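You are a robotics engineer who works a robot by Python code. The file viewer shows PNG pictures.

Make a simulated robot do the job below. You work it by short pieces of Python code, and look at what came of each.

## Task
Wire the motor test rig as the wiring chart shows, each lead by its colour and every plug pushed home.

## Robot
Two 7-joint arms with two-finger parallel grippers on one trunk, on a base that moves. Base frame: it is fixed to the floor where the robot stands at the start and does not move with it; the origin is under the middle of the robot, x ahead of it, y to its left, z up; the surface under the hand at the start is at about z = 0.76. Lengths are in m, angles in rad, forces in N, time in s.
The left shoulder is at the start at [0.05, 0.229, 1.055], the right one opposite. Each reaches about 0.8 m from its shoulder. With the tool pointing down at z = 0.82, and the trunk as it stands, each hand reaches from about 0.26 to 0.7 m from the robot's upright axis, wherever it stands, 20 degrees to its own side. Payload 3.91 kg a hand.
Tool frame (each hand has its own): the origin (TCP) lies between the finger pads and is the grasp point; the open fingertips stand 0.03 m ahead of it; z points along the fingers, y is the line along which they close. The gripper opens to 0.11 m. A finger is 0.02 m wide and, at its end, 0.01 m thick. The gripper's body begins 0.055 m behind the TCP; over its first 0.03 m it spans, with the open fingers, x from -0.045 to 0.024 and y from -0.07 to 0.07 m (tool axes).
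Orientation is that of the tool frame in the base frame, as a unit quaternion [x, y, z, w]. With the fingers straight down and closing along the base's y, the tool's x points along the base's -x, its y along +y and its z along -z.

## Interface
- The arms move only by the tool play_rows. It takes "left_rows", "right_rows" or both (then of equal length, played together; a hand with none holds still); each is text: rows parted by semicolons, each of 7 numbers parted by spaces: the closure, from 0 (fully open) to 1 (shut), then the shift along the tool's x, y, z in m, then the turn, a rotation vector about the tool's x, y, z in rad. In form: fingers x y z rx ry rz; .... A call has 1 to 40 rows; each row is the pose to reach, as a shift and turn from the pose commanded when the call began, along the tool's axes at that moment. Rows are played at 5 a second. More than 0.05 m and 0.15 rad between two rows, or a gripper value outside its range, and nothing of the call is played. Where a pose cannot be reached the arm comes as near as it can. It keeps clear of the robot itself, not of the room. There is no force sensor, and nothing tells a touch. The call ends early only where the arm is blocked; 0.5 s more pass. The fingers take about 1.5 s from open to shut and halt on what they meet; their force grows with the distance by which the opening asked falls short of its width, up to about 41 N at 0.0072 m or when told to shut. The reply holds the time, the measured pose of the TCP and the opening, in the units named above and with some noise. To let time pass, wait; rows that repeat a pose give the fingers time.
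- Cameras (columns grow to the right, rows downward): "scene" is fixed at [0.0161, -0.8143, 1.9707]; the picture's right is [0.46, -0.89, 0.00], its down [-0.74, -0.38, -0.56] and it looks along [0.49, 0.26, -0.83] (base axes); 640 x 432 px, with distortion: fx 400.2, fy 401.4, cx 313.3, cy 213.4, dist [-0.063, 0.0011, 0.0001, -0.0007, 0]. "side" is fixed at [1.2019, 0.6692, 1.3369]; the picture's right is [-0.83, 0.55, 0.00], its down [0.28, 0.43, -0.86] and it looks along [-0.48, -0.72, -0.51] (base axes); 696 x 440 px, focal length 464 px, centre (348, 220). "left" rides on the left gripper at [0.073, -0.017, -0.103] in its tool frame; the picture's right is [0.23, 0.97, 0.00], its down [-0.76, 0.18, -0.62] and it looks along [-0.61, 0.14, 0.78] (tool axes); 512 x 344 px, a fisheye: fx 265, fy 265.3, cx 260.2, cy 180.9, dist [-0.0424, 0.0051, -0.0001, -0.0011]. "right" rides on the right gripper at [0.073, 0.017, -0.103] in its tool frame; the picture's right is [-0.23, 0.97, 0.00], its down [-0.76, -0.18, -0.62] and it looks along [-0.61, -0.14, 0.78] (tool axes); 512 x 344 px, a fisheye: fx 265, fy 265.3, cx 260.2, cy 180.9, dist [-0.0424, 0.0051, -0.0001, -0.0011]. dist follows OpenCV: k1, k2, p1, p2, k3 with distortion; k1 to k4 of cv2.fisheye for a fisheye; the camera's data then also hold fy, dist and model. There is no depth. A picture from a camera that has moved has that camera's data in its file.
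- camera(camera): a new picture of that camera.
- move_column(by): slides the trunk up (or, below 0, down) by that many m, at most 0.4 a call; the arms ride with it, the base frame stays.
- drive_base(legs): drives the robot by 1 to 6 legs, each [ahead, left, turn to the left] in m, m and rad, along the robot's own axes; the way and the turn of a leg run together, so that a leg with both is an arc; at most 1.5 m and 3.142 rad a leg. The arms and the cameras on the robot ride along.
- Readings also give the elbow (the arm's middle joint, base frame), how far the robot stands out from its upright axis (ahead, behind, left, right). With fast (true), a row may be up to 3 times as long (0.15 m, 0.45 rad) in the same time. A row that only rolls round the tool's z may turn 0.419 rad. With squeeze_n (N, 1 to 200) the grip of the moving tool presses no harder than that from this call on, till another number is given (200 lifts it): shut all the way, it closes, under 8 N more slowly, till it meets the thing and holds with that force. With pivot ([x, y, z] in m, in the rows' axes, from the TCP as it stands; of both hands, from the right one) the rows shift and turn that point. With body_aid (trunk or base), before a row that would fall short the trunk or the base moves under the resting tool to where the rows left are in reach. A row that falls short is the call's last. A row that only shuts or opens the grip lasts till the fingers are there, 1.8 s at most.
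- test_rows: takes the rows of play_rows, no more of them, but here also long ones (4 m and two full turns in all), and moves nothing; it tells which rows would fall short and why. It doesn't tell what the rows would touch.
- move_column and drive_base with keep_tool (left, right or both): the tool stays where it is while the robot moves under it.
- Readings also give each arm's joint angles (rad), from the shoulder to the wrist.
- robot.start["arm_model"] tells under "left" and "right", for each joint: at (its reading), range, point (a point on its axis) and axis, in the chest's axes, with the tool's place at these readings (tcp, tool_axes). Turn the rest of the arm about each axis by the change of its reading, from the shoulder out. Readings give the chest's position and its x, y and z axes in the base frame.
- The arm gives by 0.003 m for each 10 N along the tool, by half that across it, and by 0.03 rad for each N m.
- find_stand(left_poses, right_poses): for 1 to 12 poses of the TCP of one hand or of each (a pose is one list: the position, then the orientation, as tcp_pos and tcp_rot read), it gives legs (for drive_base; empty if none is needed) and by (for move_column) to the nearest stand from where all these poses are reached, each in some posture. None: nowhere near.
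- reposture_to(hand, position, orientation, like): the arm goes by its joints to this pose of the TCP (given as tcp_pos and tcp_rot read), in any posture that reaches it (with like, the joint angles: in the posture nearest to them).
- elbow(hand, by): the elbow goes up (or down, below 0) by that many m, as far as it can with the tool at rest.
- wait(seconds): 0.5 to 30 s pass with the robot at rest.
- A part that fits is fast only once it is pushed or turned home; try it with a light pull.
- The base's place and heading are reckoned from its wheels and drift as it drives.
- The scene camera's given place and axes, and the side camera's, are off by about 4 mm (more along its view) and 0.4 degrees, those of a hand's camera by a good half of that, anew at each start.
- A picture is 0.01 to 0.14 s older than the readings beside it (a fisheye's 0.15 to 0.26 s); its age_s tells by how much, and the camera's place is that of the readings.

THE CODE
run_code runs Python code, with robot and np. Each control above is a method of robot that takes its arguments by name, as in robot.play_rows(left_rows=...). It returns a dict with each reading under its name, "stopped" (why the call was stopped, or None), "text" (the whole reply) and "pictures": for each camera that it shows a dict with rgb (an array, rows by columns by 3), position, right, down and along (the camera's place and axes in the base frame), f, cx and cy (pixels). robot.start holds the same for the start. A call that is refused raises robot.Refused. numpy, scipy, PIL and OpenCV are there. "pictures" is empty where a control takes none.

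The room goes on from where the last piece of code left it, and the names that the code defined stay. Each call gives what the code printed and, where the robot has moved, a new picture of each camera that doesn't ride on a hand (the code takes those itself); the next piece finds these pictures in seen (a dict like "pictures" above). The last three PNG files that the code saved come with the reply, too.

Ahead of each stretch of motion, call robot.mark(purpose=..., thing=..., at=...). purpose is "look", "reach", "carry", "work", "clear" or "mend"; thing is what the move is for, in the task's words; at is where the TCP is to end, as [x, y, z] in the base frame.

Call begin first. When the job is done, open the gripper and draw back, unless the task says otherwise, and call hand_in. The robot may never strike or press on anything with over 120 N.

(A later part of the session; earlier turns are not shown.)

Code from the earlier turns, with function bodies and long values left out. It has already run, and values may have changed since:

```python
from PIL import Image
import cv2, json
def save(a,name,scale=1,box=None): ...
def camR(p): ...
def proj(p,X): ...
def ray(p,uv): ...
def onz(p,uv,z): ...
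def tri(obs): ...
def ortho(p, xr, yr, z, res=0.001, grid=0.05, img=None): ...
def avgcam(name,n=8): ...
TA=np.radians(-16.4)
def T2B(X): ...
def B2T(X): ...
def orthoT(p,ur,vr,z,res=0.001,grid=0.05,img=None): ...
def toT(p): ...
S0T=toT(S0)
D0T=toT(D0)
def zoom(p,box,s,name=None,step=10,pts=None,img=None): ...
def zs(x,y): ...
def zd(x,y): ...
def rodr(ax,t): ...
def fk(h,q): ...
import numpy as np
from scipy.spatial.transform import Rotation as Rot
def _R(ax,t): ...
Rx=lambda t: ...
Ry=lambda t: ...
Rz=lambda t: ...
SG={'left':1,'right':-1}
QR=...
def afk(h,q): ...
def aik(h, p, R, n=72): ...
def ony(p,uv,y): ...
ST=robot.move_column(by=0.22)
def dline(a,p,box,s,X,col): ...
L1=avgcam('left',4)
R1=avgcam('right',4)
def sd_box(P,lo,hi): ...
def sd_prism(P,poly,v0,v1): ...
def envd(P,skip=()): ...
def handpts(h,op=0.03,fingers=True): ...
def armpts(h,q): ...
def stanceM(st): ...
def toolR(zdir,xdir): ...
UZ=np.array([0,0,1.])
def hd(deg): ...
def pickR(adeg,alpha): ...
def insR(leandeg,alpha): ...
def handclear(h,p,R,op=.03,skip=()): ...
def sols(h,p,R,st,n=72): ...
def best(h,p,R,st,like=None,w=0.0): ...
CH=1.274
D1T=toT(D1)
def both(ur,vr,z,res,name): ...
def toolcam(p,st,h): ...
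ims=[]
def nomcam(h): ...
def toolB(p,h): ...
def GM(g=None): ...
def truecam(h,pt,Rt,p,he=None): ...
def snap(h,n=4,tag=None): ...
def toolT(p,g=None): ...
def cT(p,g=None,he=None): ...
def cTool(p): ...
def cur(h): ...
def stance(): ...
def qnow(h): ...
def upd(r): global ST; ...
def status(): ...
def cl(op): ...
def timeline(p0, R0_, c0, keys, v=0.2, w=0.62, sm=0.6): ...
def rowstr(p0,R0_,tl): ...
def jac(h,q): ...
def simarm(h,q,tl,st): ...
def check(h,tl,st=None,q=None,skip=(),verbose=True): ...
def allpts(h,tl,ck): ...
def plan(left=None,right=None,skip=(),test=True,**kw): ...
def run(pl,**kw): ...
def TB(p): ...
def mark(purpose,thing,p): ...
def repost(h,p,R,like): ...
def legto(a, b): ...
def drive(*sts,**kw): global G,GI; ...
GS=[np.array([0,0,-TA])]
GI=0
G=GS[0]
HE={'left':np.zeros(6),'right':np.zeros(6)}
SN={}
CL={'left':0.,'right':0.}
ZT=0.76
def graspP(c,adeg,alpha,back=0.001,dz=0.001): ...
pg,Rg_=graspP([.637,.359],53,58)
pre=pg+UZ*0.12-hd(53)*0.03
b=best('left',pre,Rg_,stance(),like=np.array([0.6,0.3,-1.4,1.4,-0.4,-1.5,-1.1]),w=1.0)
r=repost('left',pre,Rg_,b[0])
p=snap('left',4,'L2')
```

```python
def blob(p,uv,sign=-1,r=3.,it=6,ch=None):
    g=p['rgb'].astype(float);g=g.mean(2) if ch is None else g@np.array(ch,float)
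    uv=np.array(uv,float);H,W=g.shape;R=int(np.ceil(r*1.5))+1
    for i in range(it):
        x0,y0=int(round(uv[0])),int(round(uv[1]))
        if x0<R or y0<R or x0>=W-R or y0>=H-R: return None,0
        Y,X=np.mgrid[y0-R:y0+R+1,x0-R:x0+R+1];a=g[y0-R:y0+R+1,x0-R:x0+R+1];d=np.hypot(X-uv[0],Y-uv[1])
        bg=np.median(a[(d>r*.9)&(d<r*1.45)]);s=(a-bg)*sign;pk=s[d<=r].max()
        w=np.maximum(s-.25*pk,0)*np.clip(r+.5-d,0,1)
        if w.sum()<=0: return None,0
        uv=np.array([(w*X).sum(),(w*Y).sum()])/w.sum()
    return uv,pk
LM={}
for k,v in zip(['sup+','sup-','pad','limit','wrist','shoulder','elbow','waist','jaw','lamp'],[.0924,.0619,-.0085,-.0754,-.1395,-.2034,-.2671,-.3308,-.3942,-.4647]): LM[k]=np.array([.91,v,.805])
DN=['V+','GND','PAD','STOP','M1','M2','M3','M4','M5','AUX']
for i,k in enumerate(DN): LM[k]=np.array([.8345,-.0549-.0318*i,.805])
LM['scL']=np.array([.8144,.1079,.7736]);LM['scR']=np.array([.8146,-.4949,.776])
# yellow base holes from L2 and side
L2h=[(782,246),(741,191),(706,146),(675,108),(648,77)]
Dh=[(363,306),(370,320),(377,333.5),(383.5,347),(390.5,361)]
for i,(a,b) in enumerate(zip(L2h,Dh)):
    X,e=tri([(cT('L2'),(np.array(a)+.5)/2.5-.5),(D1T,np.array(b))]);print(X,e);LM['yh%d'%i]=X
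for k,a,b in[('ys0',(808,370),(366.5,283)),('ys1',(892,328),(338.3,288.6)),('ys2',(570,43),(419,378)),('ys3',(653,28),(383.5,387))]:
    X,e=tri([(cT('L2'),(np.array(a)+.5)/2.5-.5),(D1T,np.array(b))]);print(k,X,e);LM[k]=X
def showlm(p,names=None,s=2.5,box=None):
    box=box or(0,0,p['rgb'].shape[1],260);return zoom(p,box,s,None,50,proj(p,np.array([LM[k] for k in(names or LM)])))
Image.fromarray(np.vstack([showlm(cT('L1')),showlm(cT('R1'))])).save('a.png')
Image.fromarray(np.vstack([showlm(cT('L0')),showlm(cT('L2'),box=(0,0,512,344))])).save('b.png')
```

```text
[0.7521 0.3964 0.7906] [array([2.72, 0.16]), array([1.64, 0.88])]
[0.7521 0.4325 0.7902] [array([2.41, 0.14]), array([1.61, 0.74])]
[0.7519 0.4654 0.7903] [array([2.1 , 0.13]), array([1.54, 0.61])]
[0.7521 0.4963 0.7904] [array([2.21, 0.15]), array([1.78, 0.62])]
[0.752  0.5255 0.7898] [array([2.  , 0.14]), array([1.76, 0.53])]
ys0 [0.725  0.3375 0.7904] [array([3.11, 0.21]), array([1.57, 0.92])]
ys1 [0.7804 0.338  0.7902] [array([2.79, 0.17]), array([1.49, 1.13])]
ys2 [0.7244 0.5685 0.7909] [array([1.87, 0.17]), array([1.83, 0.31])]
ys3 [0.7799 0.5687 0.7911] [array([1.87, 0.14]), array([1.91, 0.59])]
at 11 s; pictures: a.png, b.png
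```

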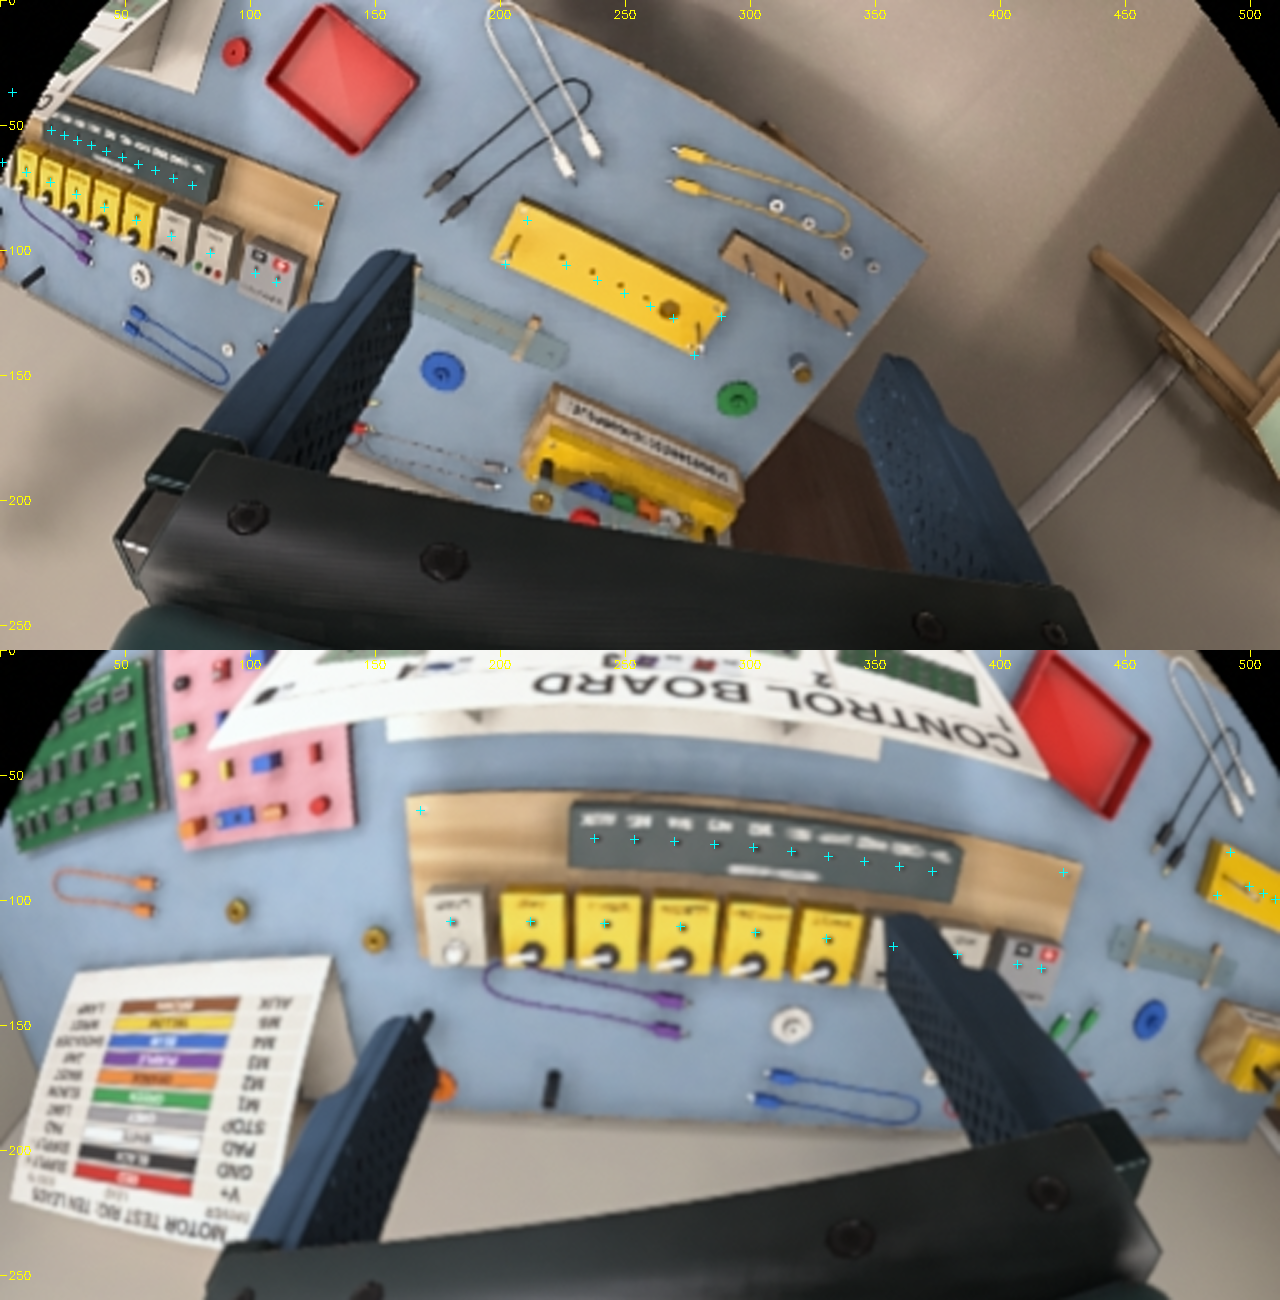

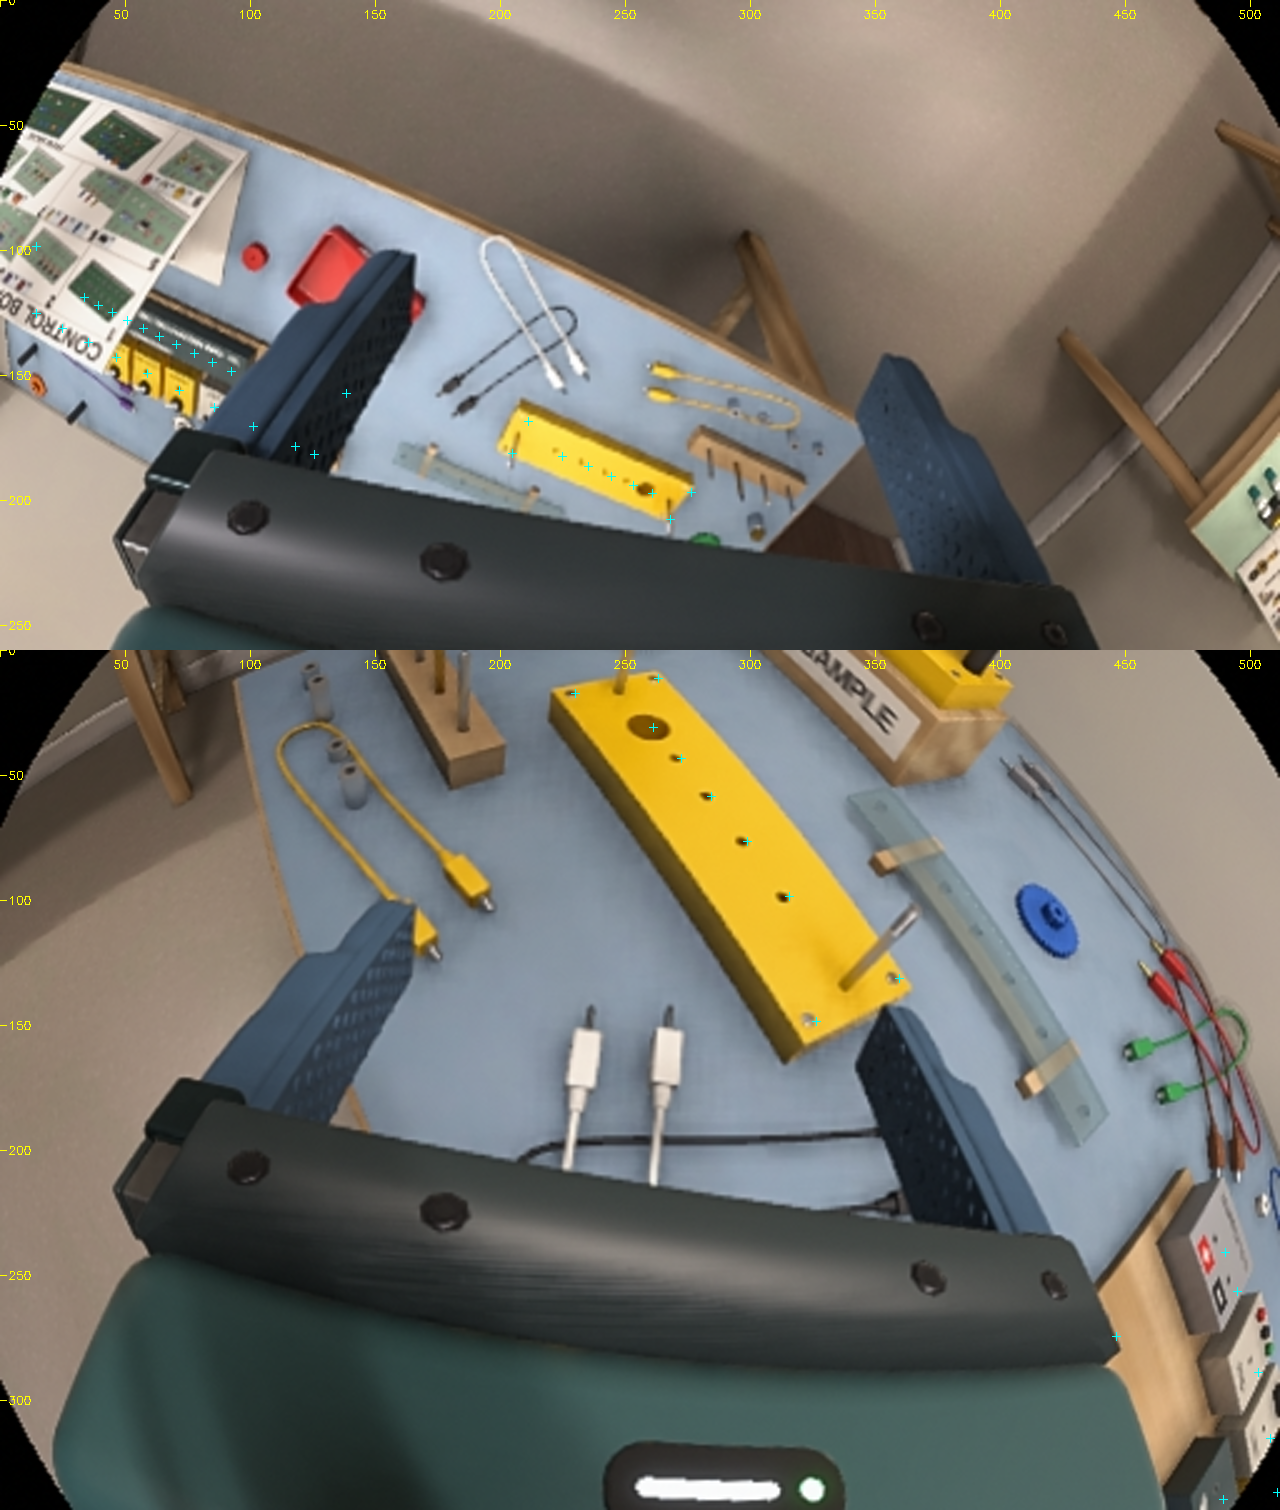

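```python
open('lib4.py','w').write('''
def fixcam(name,d=None):
    d=FC[name] if d is None else d;p=dict(FX[name]);R=camR(p).T;R=Rot.from_matrix(R).as_matrix()@Rot.from_rotvec(d[3:]).as_matrix()
    p['position']=p['position']+d[:3];p['right'],p['down'],p['along']=R.T;return p
def fixed(name,n=6):
    p=fixcam(name);p['rgb']=avgcam(name,n)['rgb'];return p
def viewcam(t):
    return fixcam(t) if t in FX else cT(t)
def addobs(t,name,uv=None,sign=-1,r=3.,sig=.25,refine=True,img=None,ch=None):
    p=viewcam(t)
    if img is not None: p['rgb']=img
    u0=proj(p,LM[name]) if uv is None else np.array(uv,float)
    u,pk=blob(p,u0,sign,r,ch=ch) if refine else (u0,99)
    if u is None or np.linalg.norm(u-u0)>r*1.1 or pk<5: print('skip',t,name,u0.round(1),u,pk);return
    OBS[(t,name)]=(u,sig)
def ba(verbose=True,pn=(.00025,.0008)):
    global G
    from scipy.sparse import lil_matrix
    names=sorted({k[1] for k in OBS});views=sorted({k[0] for k in OBS});hv=[t for t in views if t not in FX]
    gis=sorted({SN[t]['gi'] for t in hv})
    idx={};x0=[]
    def add(k,v): idx[k]=slice(len(x0),len(x0)+len(v));x0.extend(v)
    for h in HE: add(('he',h),HE[h])
    for n in FC: add(('fc',n),FC[n])
    for g in gis: add(('g',g),GS[g])
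    for n in names: add(('lm',n),LM[n])
    for t in hv: add(('pn',t),np.zeros(6))
    add('fg',FG)
    x0=np.array(x0);byv={t:[k[1] for k in OBS if k[0]==t] for t in views}
    def camof(x,t):
        if t in FX: return fixcam(t,x[idx['fc',t]])
        p=SN[t];pt,Rt=toolT(p,x[idx['g',p['gi']]]);d=x[idx['pn',t]]
        return truecam(p['h'],pt+d[:3],Rt@Rot.from_rotvec(d[3:]).as_matrix(),p,x[idx['he',p['h']]])
    def f(x,sp=False):
        r=[];dep=[]
        def put(v,*ks): r.append(np.atleast_1d(v).ravel());dep.append(ks)
        for t in views:
            c=camof(x,t);X=np.array([x[idx['lm',n]] for n in byv[t]]);uv=proj(c,X)
            ks=[('fc',t)] if t in FX else [('g',SN[t]['gi']),('pn',t),('he',SN[t]['h'])]
            for n,u in zip(byv[t],uv): put((u-OBS[t,n][0])/OBS[t,n][1],('lm',n),*ks)
        for h in HE: put(x[idx['he',h]]/np.array([.002]*3+[.004]*3),('he',h))
        for n in FC: put(x[idx['fc',n]]/np.array([.005]*3+[.007]*3),('fc',n))
        for g in gis: put((x[idx['g',g]]-GS[g])/.05,('g',g))
        for t in hv: put(x[idx['pn',t]]/np.array([pn[0]]*3+[pn[1]]*3),('pn',t))
        for n in names: put((x[idx['lm',n]]-LM[n])/.03,('lm',n))
        L=lambda n:x[idx['lm',n]]
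        for grp in SAMEZ:
            grp=[n for n in grp if n in names]
            for n in grp[1:]: put((L(n)[2]-L(grp[0])[2])/.0001,('lm',n),('lm',grp[0]))
        for grp in EVEN:
            for a,b,c in zip(grp,grp[1:],grp[2:]):
                if all(n in names for n in(a,b,c)): put((L(a)-2*L(b)+L(c))/.00003,('lm',a),('lm',b),('lm',c))
        for n in MN[:-1]:
            if n in names: put((L(n)[0]-L('lamp')[0])/(.0001 if n in MN[2:] else .001),('lm',n),('lm','lamp'))
        put((L('V+')[0]-L('AUX')[0])/.0001,('lm','V+'),('lm','AUX'))
        put((L('elbow')[:2]-[.91,-.2671])/.0001,('lm','elbow'))
        fg=x[idx['fg']];put((fg-[.0095,.0005,.0295])/np.array([.001,.001,.001]),'fg')
        for h,op,sx,sy,uv,sig in FOBS:
            c=truecam(h,np.zeros(3),np.eye(3),SN['L0'],x[idx['he',h]]);put((proj(c,np.array([sx*fg[0],sy*(op/2+fg[1]),fg[2]]))-uv)/sig,'fg',('he',h))
        if sp:
            M=lil_matrix((sum(len(a) for a in r),len(x)),dtype=int);i=0
            for a,ks in zip(r,dep):
                for k in ks: M[i:i+len(a),idx[k]]=1
                i+=len(a)
            return M
        return np.concatenate(r)
    from scipy.optimize._numdiff import approx_derivative,group_columns
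    M=f(x0,True).tocsr();gr=group_columns(M);x=x0.copy();no=2*len(OBS)
    for it in range(8):
        r=f(x);J=approx_derivative(f,x,method='2-point',abs_step=1e-7,sparsity=(M,gr)).toarray()
        w=np.ones(len(r))
        if it>1: e=np.repeat(np.linalg.norm(r[:no].reshape(-1,2),axis=1),2);w[:no]=1/np.sqrt(1+(e/2.)**2)
        H=(J*w[:,None]).T@(J*w[:,None]);x=x-np.linalg.solve(H,(J*w[:,None]).T@(r*w))
    sd=np.sqrt(np.diag(np.linalg.inv(H)))
    if verbose:
        for t in views:
            c=camof(x,t);e={n:proj(c,x[idx['lm',n]])-OBS[t,n][0] for n in byv[t]}
            print(t,len(e),'rms %.2f'%np.sqrt(np.mean([v@v for v in e.values()])),{n:v.round(1).tolist() for n,v in e.items() if v@v>.8**2},'' if t in FX else (x[idx['pn',t]]*1000).round(1))
    for h in HE: HE[h]=x[idx['he',h]].copy();print(h,(HE[h]*1000).round(2),'+-',(sd[idx['he',h]]*1000).round(2))
    for n in FC: FC[n]=x[idx['fc',n]].copy()
    for g in gis: GS[g]=x[idx['g',g]].copy()
    for n in names: LM[n]=x[idx['lm',n]].copy();LSD[n]=sd[idx['lm',n]]
    FG[:]=x[idx['fg']];G=GS[GI];print('G',G,'+-',sd[idx['g',GI]] if GI in gis else None,'FG',FG)
''')
exec(open('lib4.py').read())
MN=['sup+','sup-','pad','limit','wrist','shoulder','elbow','waist','jaw','lamp']
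FX={'scene':S0T,'side':D0T};FC={'scene':np.zeros(6),'side':np.zeros(6)};OBS={};LSD={};FG=np.array([.0095,.0005,.0295])
SAMEZ=[MN[2:],MN[:2],DN,['yh%d'%i for i in range(5)]+['ys%d'%i for i in range(4)],['scL','scR']];EVEN=[DN,MN[4:9]]
FOBS=[('left',.11,1,-1,np.array([165.7,102]),.8),('left',.11,-1,-1,np.array([165.3,129.5]),1.2),('left',.11,1,1,np.array([353.7,142.3]),.8),('left',.11,-1,1,np.array([342,165.5]),1.),
('right',.11,1,-1,np.array([164.5,146.5]),.8),('right',.11,-1,-1,np.array([175.3,170]),1.),('right',.11,1,1,np.array([353.5,106.5]),.8),('right',.11,-1,1,np.array([354.5,134]),1.2)]
f25=lambda a:(np.array(a,float)+.5)/2.5-.5
for n in MN:
    addobs('scene',n,r=2.2,sig=.3);addobs('side',n,proj(D0T,LM[n])-[1,.35],r=2.2,sig=.35)
for n in DN: addobs('scene',n,r=2.2,sig=.35);addobs('R1',n,proj(cT('R1'),LM[n])+[1.3,0],r=3)
for n in MN[4:]+MN[:2]: addobs('R1',n,proj(cT('R1'),LM[n])+[.8,0],r=2.6,sig=.3)
for i in range(5):
    addobs('L2','yh%d'%i,f25(L2h[i]),r=4.5 if i<4 else 11);addobs('side','yh%d'%i,Dh[i],r=3.3 if i<4 else 10)
for n,a,r_ in[('yh0',(562,257),2.6),('yh1',(592,272),2.6),('yh2',(620,285),2.6),('yh3',(646,297),2.6),('yh4',(669,309),5.5),('sup+',(277,280),2),('sup-',(256,268),2),('wrist',(137,218),2),('shoulder',(105,203),2),('elbow',(77,190),2)]: addobs('L1',n,f25(a),r=r_,sig=.3)
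for n,a,r_ in[('yh0',(556,450),2.4),('yh1',(581,461),2.4),('yh2',(604,472),2.4),('yh4',(645,489),4.5),('wrist',(181,389),2),('shoulder',(147,371),2)]: addobs('L0',n,f25(a),r=r_,sig=.4)
for n,a in[('sup+',(1215,589)),('sup-',(1222,635)),('pad',(1253,721))]: addobs('L2',n,f25(a),r=2.5,sig=.35)
for n,a,b in[('ys0',(808,370),(366.5,283)),('ys1',(892,328),(338.3,288.6)),('ys2',(570,43),(419,378)),('ys3',(653,28),(383.5,387))]:
    addobs('L2',n,f25(a),sign=1,r=4,ch=[0,0,1]);addobs('side',n,b,sign=1,r=3.3,ch=[0,0,1])
addobs('scene','yh4',(176,122.3),r=4.5,sig=.3);addobs('scene','yh2',(184.2,129.3),r=2.2,sig=.35)
addobs('L1','scL',f25((321,201)),sign=1,r=2.5,ch=[-.6,0,1],sig=.4);addobs('side','scL',zd(483,981),sign=1,r=3,ch=[-.6,0,1]);addobs('scene','scL',zs(125,295),sign=1,r=2.5,ch=[-.6,0,1],sig=.4)
ba()
for n in ['V+','AUX','sup+','pad','lamp','yh0','scL']: print(n,LM[n],LSD[n])
print(FC)
```

```text
skip scene V+ [282.3 181. ] [280.5205 182.6097] 14.5
skip L2 pad [500.9 288.1] [499.607  283.6502] 67.0
skip L2 ys1 [356.5 130.9] [367.2892 123.8788] 2.0
skip side ys1 [338.3 288.6] [335.9582 282.5867] 22.0
skip L2 ys2 [227.7  16.9] [230.0072   5.8159] 2.0
skip L2 ys3 [260.9  10.9] None 0
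skip scene scL [250.2 166.4] [242.5794 162.1084] 2.5
L0 6 rms 0.14 {} [-0. -0. -0. -0.  0.  0.]
L1 11 rms 0.20 {} [-0.   0.1  0.  -0.3 -0.1 -0.1]
L2 8 rms 1.86 {'sup-': [4.2, -3.2]} [ 0.1 -0.1 -0.  -0.1 -0.  -0.1]
R1 18 rms 0.12 {} [-0.   0.  -0.   0.   0.2 -0.2]
scene 21 rms 0.31 {'PAD': [0.5, -1.0]} 
side 19 rms 0.27 {'ys0': [-0.2, 1.0]} 
left [-1.95 -0.59 -1.71 -5.09  7.49 -0.5 ] +- [0.77 0.42 1.17 1.49 1.17 1.73]
right [-1.53  0.67  0.25  4.62  2.09 -2.5 ] +- [0.82 0.55 1.17 2.8  2.37 1.98]
G [-0.0004 -0.0024  0.2839] +- [0.0012 0.002  0.0022] FG [0.0091 0.0014 0.0293]
V+ [ 0.8337 -0.0523  0.8011] [0.0007 0.0012 0.0024]
AUX [ 0.8337 -0.3413  0.8011] [0.0007 0.0004 0.0024]
sup+ [0.9097 0.0943 0.802 ] [0.0005 0.0007 0.0015]
pad [ 0.91   -0.0071  0.8012] [0.0001 0.0012 0.0016]
lamp [ 0.91   -0.4657  0.8012] [0.0001 0.0008 0.0016]
yh0 [0.7522 0.391  0.7853] [0.001  0.0011 0.0015]
scL [0.8131 0.1113 0.7707] [0.0008 0.0017 0.0019]
{'scene': array([-0.0014, -0.006 ,  0.004 ,  0.001 , -0.0013,  0.0018]), 'side': array([-0.0023, -0.0053, -0.0009, -0.0057,  0.0012,  0.0006])}
at 11 s; pictures: none, as the robot has not moved
```

```python
del OBS['L2','sup-']
def rect(p,c,adeg,z,half=(.04,.04),res=.0002,tick=.005,lab=''):
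    # view of plane z round c; up = direction adeg, right = to its right; ticks in mm
    a=hd(adeg);rt=np.array([a[1],-a[0],0]);s=np.arange(half[0],-half[0],-res);t=np.arange(-half[1],half[1],res)
    X=np.array([c[0],c[1],z])+s[:,None,None]*a+t[None,:,None]*rt
    uv=proj(p,X).astype(np.float32);im=np.ascontiguousarray(cv2.remap(p['rgb'],uv[...,0],uv[...,1],cv2.INTER_CUBIC))
    H,W=im.shape[:2]
    for k in np.arange(-np.floor(half[0]/tick),np.floor(half[0]/tick)+1):
        for j in np.arange(-np.floor(half[1]/tick),np.floor(half[1]/tick)+1):
            r=int(round((half[0]-k*tick)/res));cc=int(round((half[1]+j*tick)/res))
            if k%2==0 and j%2==0: cv2.drawMarker(im,(cc,r),(255,0,0) if k==0 and j==0 else (0,255,255),cv2.MARKER_CROSS,7 if k==0 and j==0 else 4,1)
    if lab: cv2.putText(im,lab,(4,14),0,.5,(255,255,0),1)
    return im
def show(ims,name='a.png',cols=None):
    cols=cols or len(ims);rows=[]
    for i in range(0,len(ims),cols):
        r=ims[i:i+cols];H=max(a.shape[0] for a in r);rows.append(np.hstack([np.pad(a,((0,H-a.shape[0]),(0,4),(0,0))) for a in r]))
    W=max(a.shape[1] for a in rows);Image.fromarray(np.vstack([np.pad(a,((0,4),(0,W-a.shape[1]),(0,0))) for a in rows])).save(name)
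c=np.array([.637,.359])
show([rect(p,c,53,.766,(.045,.05),.0002,lab=n) for n,p in(('L2',cT('L2')),('L1',cT('L1')),('side',fixcam('side')))])
```

```text
at 11 s; pictures: a.png
```

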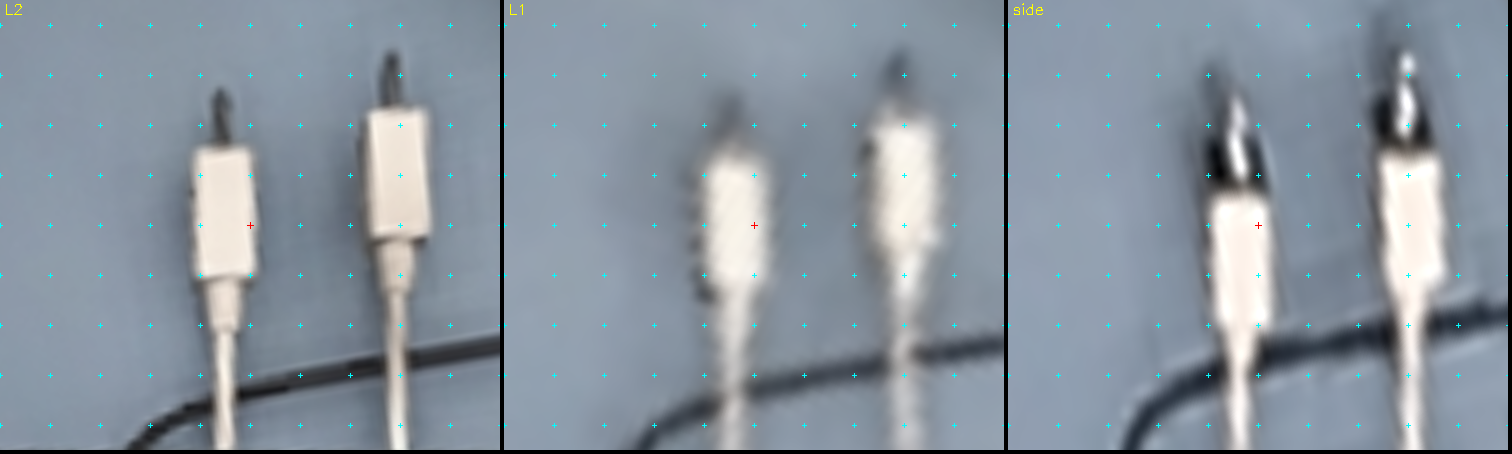

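```python
def off(c,adeg,fw,rt):
    a=hd(adeg);return np.array(c[:2])+a[:2]*fw*1e-3+np.array([a[1],-a[0]])*rt*1e-3
W2=off([.637,.359],53,2.5,-5);W1=off([.637,.359],53,10.3,29.5);A2=54.5
pg,Rg_=graspP(W2,A2,58)
pl=plan(left=[dict(p=pg+UZ*.028,R=Rg_,c=cl(.026))])
mark('reach','white lead',pg)
run(pl)
p=snap('left',6,'L3')
show([zoom(p,(0,0,512,260),2.5,None,50)],'b.png')
show([rect(p,W2,A2,.766,(.045,.05),.00015,lab=n) for n,p in(('L2',cT('L2')),('L3',cT('L3')))])
```

```text
left rows 9 err 0.0002 arm 0.088 tray row 8 hand 0.042 table row 8 margin 0.07 j6 qend [ 0.5   0.25 -1.37  1.41 -0.4  -1.67 -1.2 ]
arms apart 0.379 row 0; tips 0.718..0.784 end 0.784
test: every row is in reach
["left joints allow a turn about the tool's z of: [2.618, -2.793]"]
left off target [-2.4 -0.1  0.1] mm [ 0.0028 -0.0022  0.0006] q [ 0.49  0.25 -1.37  1.41 -0.41 -1.67 -1.2 ] op 0.0265
at 13 s; pictures: scene, side, b.png, a.png
```

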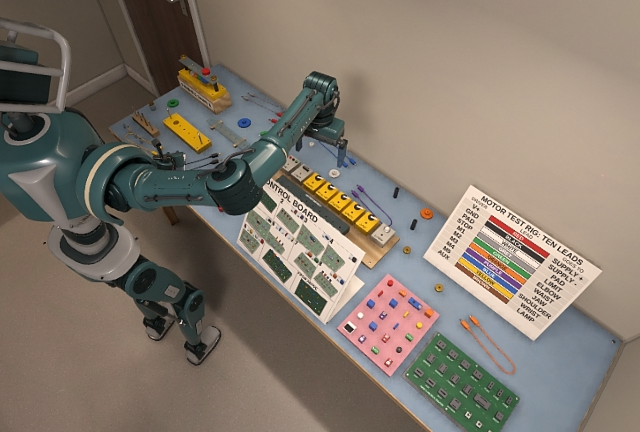

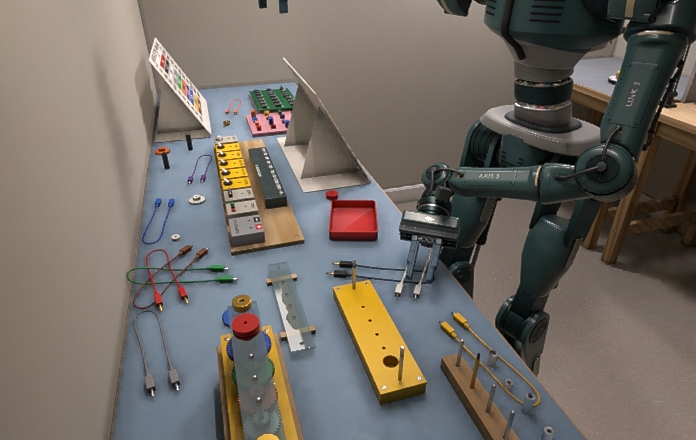

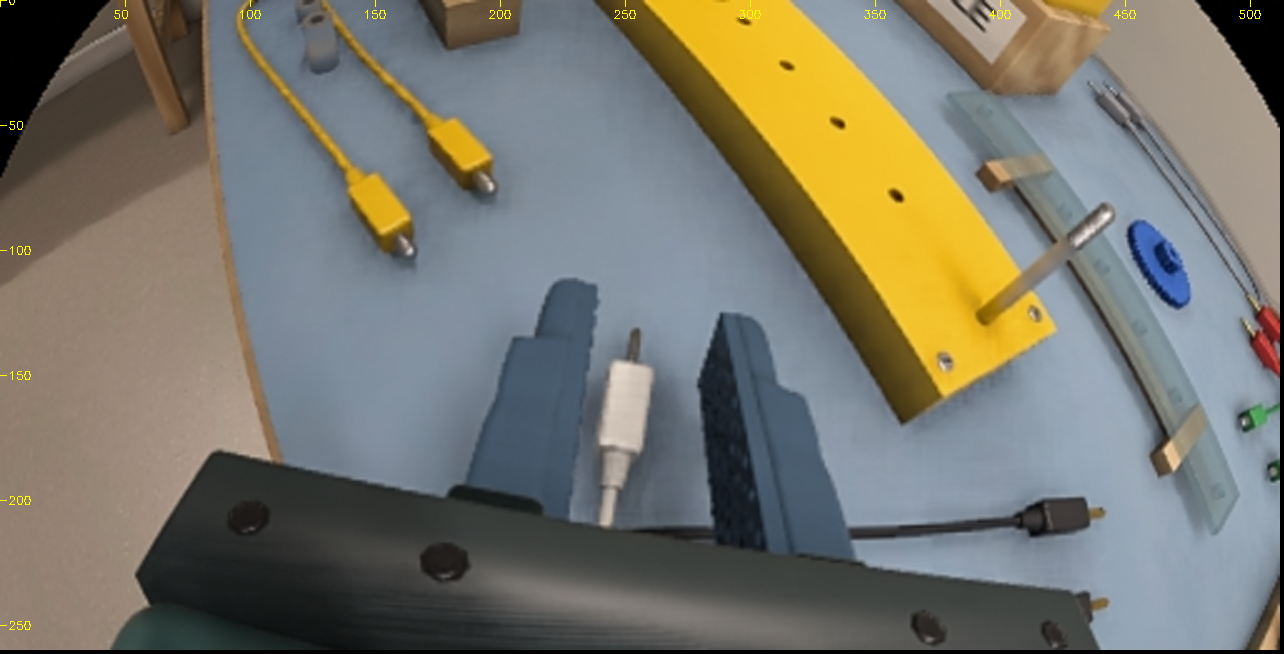

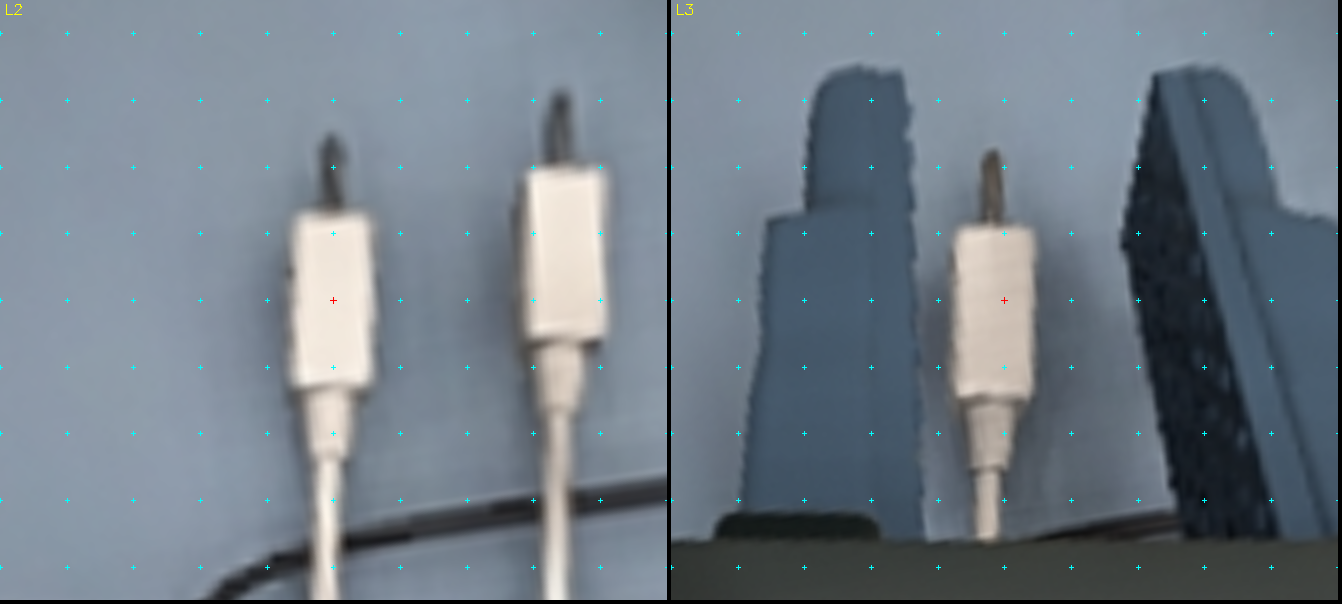

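```python
def three(h):
    p=robot.camera(camera=h)['pictures'][h];t,R=toolB(p,h)
    pf,Rf,_,_=afk(h,qnow(h));Rc=np.array(ST['chest axes']).T;pf=Rc@pf+ST['chest position']
    Rr=Rot.from_quat(ST[h+'_tcp_rot']).as_matrix()
    return np.r_[t,ST[h+'_tcp_pos'],pf],np.r_[Rot.from_matrix(R@Rr.T).as_rotvec(),Rot.from_matrix(Rc@Rf@Rr.T).as_rotvec()],p
a,b,p=three('left');print(a,b,ST['chest position'],ST['robot x, y, heading'],blob(p,f25((896,195)),r=5)[0])
for i in range(4):
    upd(robot.wait(seconds=0.5));a,b,p=three('left');print(a,b,ST['chest position'],ST['robot x, y, heading'],blob(p,f25((896,195)),r=5)[0],p['along'],qnow('left'))
```

```text
[0.6932 0.1614 0.8135 0.6951 0.1605 0.8138 0.6943 0.1607 0.8136] [ 0.0015 -0.001  -0.0005  0.0007 -0.0003 -0.0001] [0.2549, 0.0378, 1.2737] [0.2529, 0.0376, -0.003] [358.2127  77.8903]
[0.6931 0.1612 0.8137 0.6951 0.1602 0.814  0.6941 0.1602 0.8137] [ 0.0015 -0.0003  0.0016  0.0004  0.0024  0.0009] [0.255, 0.0378, 1.2737] [0.2529, 0.0376, -0.003] [359.4761  76.4652] [ 0.3585  0.101  -0.9281] [ 0.49   0.246 -1.37   1.412 -0.408 -1.674 -1.201]
[0.6933 0.1612 0.8138 0.6952 0.1604 0.8141 0.695  0.1602 0.8145] [ 0.0017 -0.0005  0.0017  0.0004  0.0004  0.0009] [0.255, 0.0378, 1.2737] [0.2529, 0.0376, -0.003] [359.5226  76.8416] [ 0.3587  0.1012 -0.928 ] [ 0.492  0.246 -1.37   1.412 -0.408 -1.674 -1.201]
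[0.6933 0.1614 0.8138 0.6952 0.1604 0.814  0.695  0.1602 0.8145] [ 0.001  -0.0008 -0.0008 -0.0003  0.0001 -0.0016] [0.255, 0.0378, 1.2737] [0.2529, 0.0376, -0.003] [359.5638  76.8533] [ 0.3586  0.1013 -0.928 ] [ 0.492  0.246 -1.37   1.412 -0.408 -1.674 -1.201]
[0.6933 0.1614 0.8138 0.6952 0.1604 0.814  0.695  0.1602 0.8145] [ 0.001  -0.0007 -0.0008 -0.0003  0.0001 -0.0016] [0.255, 0.0378, 1.2737] [0.2529, 0.0376, -0.003] [359.5384  76.8382] [ 0.3586  0.1013 -0.928 ] [ 0.492  0.246 -1.37   1.412 -0.408 -1.674 -1.201]
at 15 s; pictures: scene, side
```

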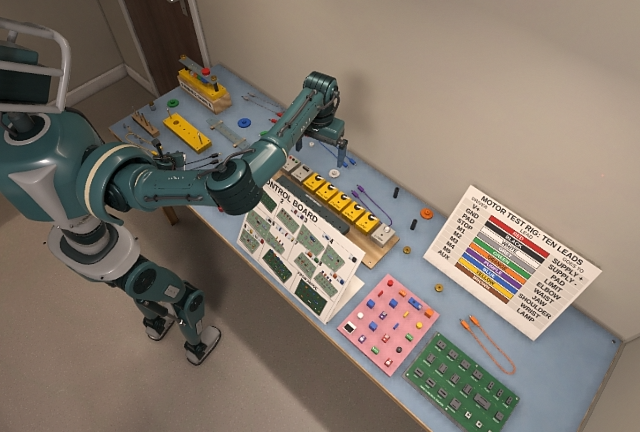

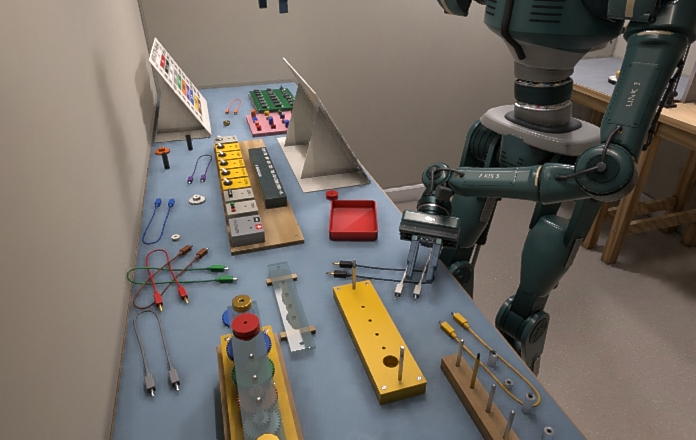

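```python
def readB(h,p=None):
    p=p or robot.camera(camera=h)['pictures'][h];t,R=toolB(p,h)
    pf,Rf,_,_=afk(h,qnow(h));Rc=Rot.from_matrix(np.array(ST['chest axes']).T).as_matrix()
    Rm=Rot.from_matrix([R,Rc@Rf,Rot.from_quat(ST[h+'_tcp_rot']).as_matrix()]).mean().as_matrix()
    return np.array(ST[h+'_tcp_pos']),Rm
def cur(h):
    t,R=readB(h);Rg,tg=GM();return Rg@t+tg,Rg@R
def snap(h,n=4,tag=None):
    p=avgcam(h,n);p['h']=h;p['tC']=toolB(p,h);p['tB']=readB(h,p);p['gi']=GI;p['op']=ST.get(h+'_opening');p['clock']=ST['clock'];p['q']=qnow(h)
    if tag: SN[tag]=p
    return p
snap('left',6,'L3');snap('right',6,'R1b')
print('R1 vs R1b',SN['R1']['tB'][0],SN['R1b']['tC'][0],SN['R1b']['tB'][0])
SN['L2']['tC']=SN['L2']['tB'];SN['L2']['tB']=(np.array([0.6723,0.1333,0.9053]),SN['L2']['tB'][1])
for n,a,r_ in[('yh0',(898,192),5),('yh1',(839,120),4.5),('yh2',(788,63),4),('yh3',(746,18),3.5)]: addobs('L3',n,f25(a),r=r_)
SN['R1b']['gi']=1
for (t,n) in list(OBS):
    if t=='R1': addobs('R1b',n,OBS[t,n][0],r=2.8,sig=.3);print(n,(OBS['R1b',n][0]-OBS[t,n][0]).round(2),end=' ')
for k in [k for k in OBS if k[0]=='R1']: del OBS[k]
ba(pn=(.0006,.001))
show([rect(p,W2,A2,.766,(.045,.05),.00015,lab=n) for n,p in(('L2',cT('L2')),('L3',cT('L3')))])
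show([zoom(SN['L3'],(200,95,330,215),9,None,10)],'b.png')
```

```text
R1 vs R1b [ 0.6489 -0.5027  1.2174] [ 0.6502 -0.502   1.2174] [ 0.6499 -0.5027  1.217 ]
V+ [-0.02 -0.19] GND [-0.02 -0.01] PAD [-0.14 -0.08] STOP [-0.13  0.05] M1 [ 0.02 -0.08] M2 [-0.08 -0.04] M3 [ 0.02 -0.02] M4 [ 0.04 -0.12] M5 [ 0.01 -0.05] AUX [0.02 0.01] wrist [ 0.   -0.16] shoulder [ 0.04 -0.18] elbow [-0.02 -0.09] waist [-0.01 -0.09] jaw [ 0.01 -0.09] lamp [ 0.01 -0.12] sup+ [-0.06 -0.34] sup- [-0.11 -0.12] L0 6 rms 0.14 {} [-0.   0.  -0.1 -0.1  0.1 -0. ]
L1 11 rms 0.18 {} [ 0.1  0.3  0.2 -0.4 -0.3 -0.2]
L2 7 rms 0.11 {} [-0.1  0.1  0.1  0.2  0.1 -0.1]
L3 4 rms 0.08 {} [ 0.2 -0.4 -0.2 -0.2 -0.   0.2]
R1b 18 rms 0.11 {} [-0.2  0.  -0.1  0.1  0.2 -0.3]
scene 21 rms 0.31 {'PAD': [0.5, -1.0]} 
side 19 rms 0.27 {'ys0': [-0.3, 0.9]} 
left [-2.21 -0.42 -1.26 -5.06  6.04 -0.66] +- [0.77 0.43 1.17 1.66 1.38 1.79]
right [-1.45  0.76  0.42  3.05  1.31 -1.37] +- [0.82 0.55 1.18 2.89 2.45 2.05]
G [-0.0011 -0.0026  0.2842] +- [0.0013 0.0022 0.0022] FG [0.0091 0.0013 0.0293]
at 15 s; pictures: a.png, b.png
```

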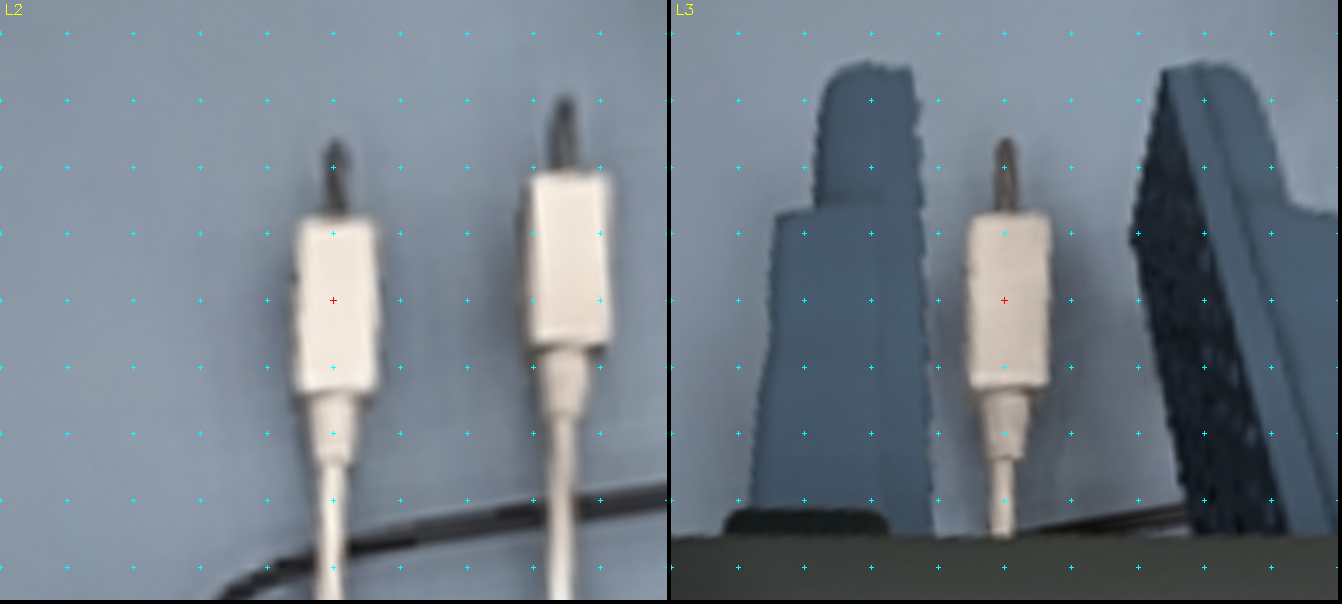

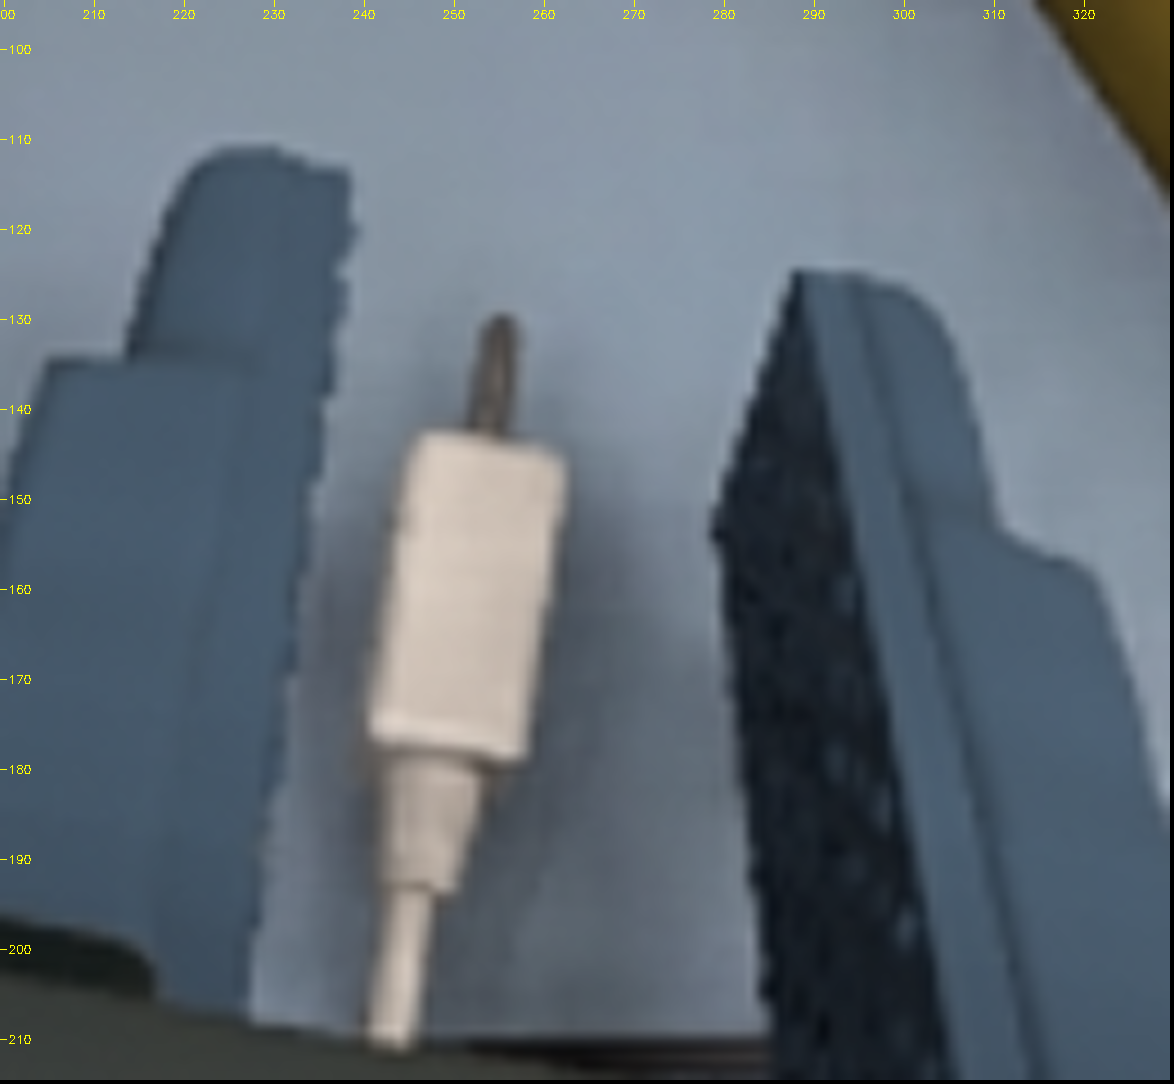

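```python
FOBS+=[('left',.0265,1,-1,np.array([238.5,113.3]),.6),('left',.0265,1,1,np.array([288,124.5]),.5),('left',.0265,-1,1,np.array([278.6,153]),.8)]
ba(False,pn=(.0006,.001))
HOLD=dict(T=.4)
pg,Rg_=graspP(off(W2,A2,0,.3),A2,58,back=.002,dz=.001)
pl=plan(left=[dict(p=pg,R=Rg_,c=cl(.024),v=.05),HOLD])
run(pl);snap('left',6,'L4')
def grip(h,c,**kw):
    r=upd(robot.play_rows(**{h+'_rows':'%.4f 0 0 0 0 0 0'%c},**kw));CL[h]=c;print(h,'opening',r[h+'_opening'],'t',r['clock']);return r
grip('left',1.0);snap('left',6,'L5')
print(cur('left'))
show([zoom(SN[t],(205,85,315,200),6,None,10) for t in('L4','L5')],'b.png')
show([rect(cT(n),W2,A2,.766,(.045,.04),.00015,lab=n) for n in('L3','L4','L5')])
```

```text
left [-2.67 -0.01 -0.7  -4.81  5.76 -1.09] +- [0.57 0.29 1.02 1.62 1.31 1.77]
right [-1.69  0.66  1.01  2.53  1.38 -1.57] +- [0.64 0.53 0.98 2.87 2.43 2.05]
G [-0.0016 -0.0024  0.284 ] +- [0.0012 0.0022 0.0022] FG [0.0093 0.0009 0.029 ]
left rows 8 err 0.0002 arm 0.065 tray row 5 hand 0.014 table row 5 margin 0.34 j6 qend [ 0.48  0.21 -1.38  1.28 -0.42 -1.6  -1.15]
arms apart 0.449 row 5; tips 0.784..0.798 end 0.798
test: every row is in reach
["left joints allow a turn about the tool's z of: [2.618, -2.793]"]
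left off target [ 0.9 -1.1  0.5] mm [ 0.0023 -0.0019  0.0015] q [ 0.48  0.2  -1.38  1.28 -0.42 -1.6  -1.15] op 0.0239
left opening 0.011 t 17.7
(array([0.6228, 0.3447, 0.7859]), array([[ 0.3055,  0.815 ,  0.4924],
       [ 0.4299, -0.5795,  0.6924],
       [ 0.8496,  0.0002, -0.5274]]))
at 18 s; pictures: scene, side, b.png, a.png
```

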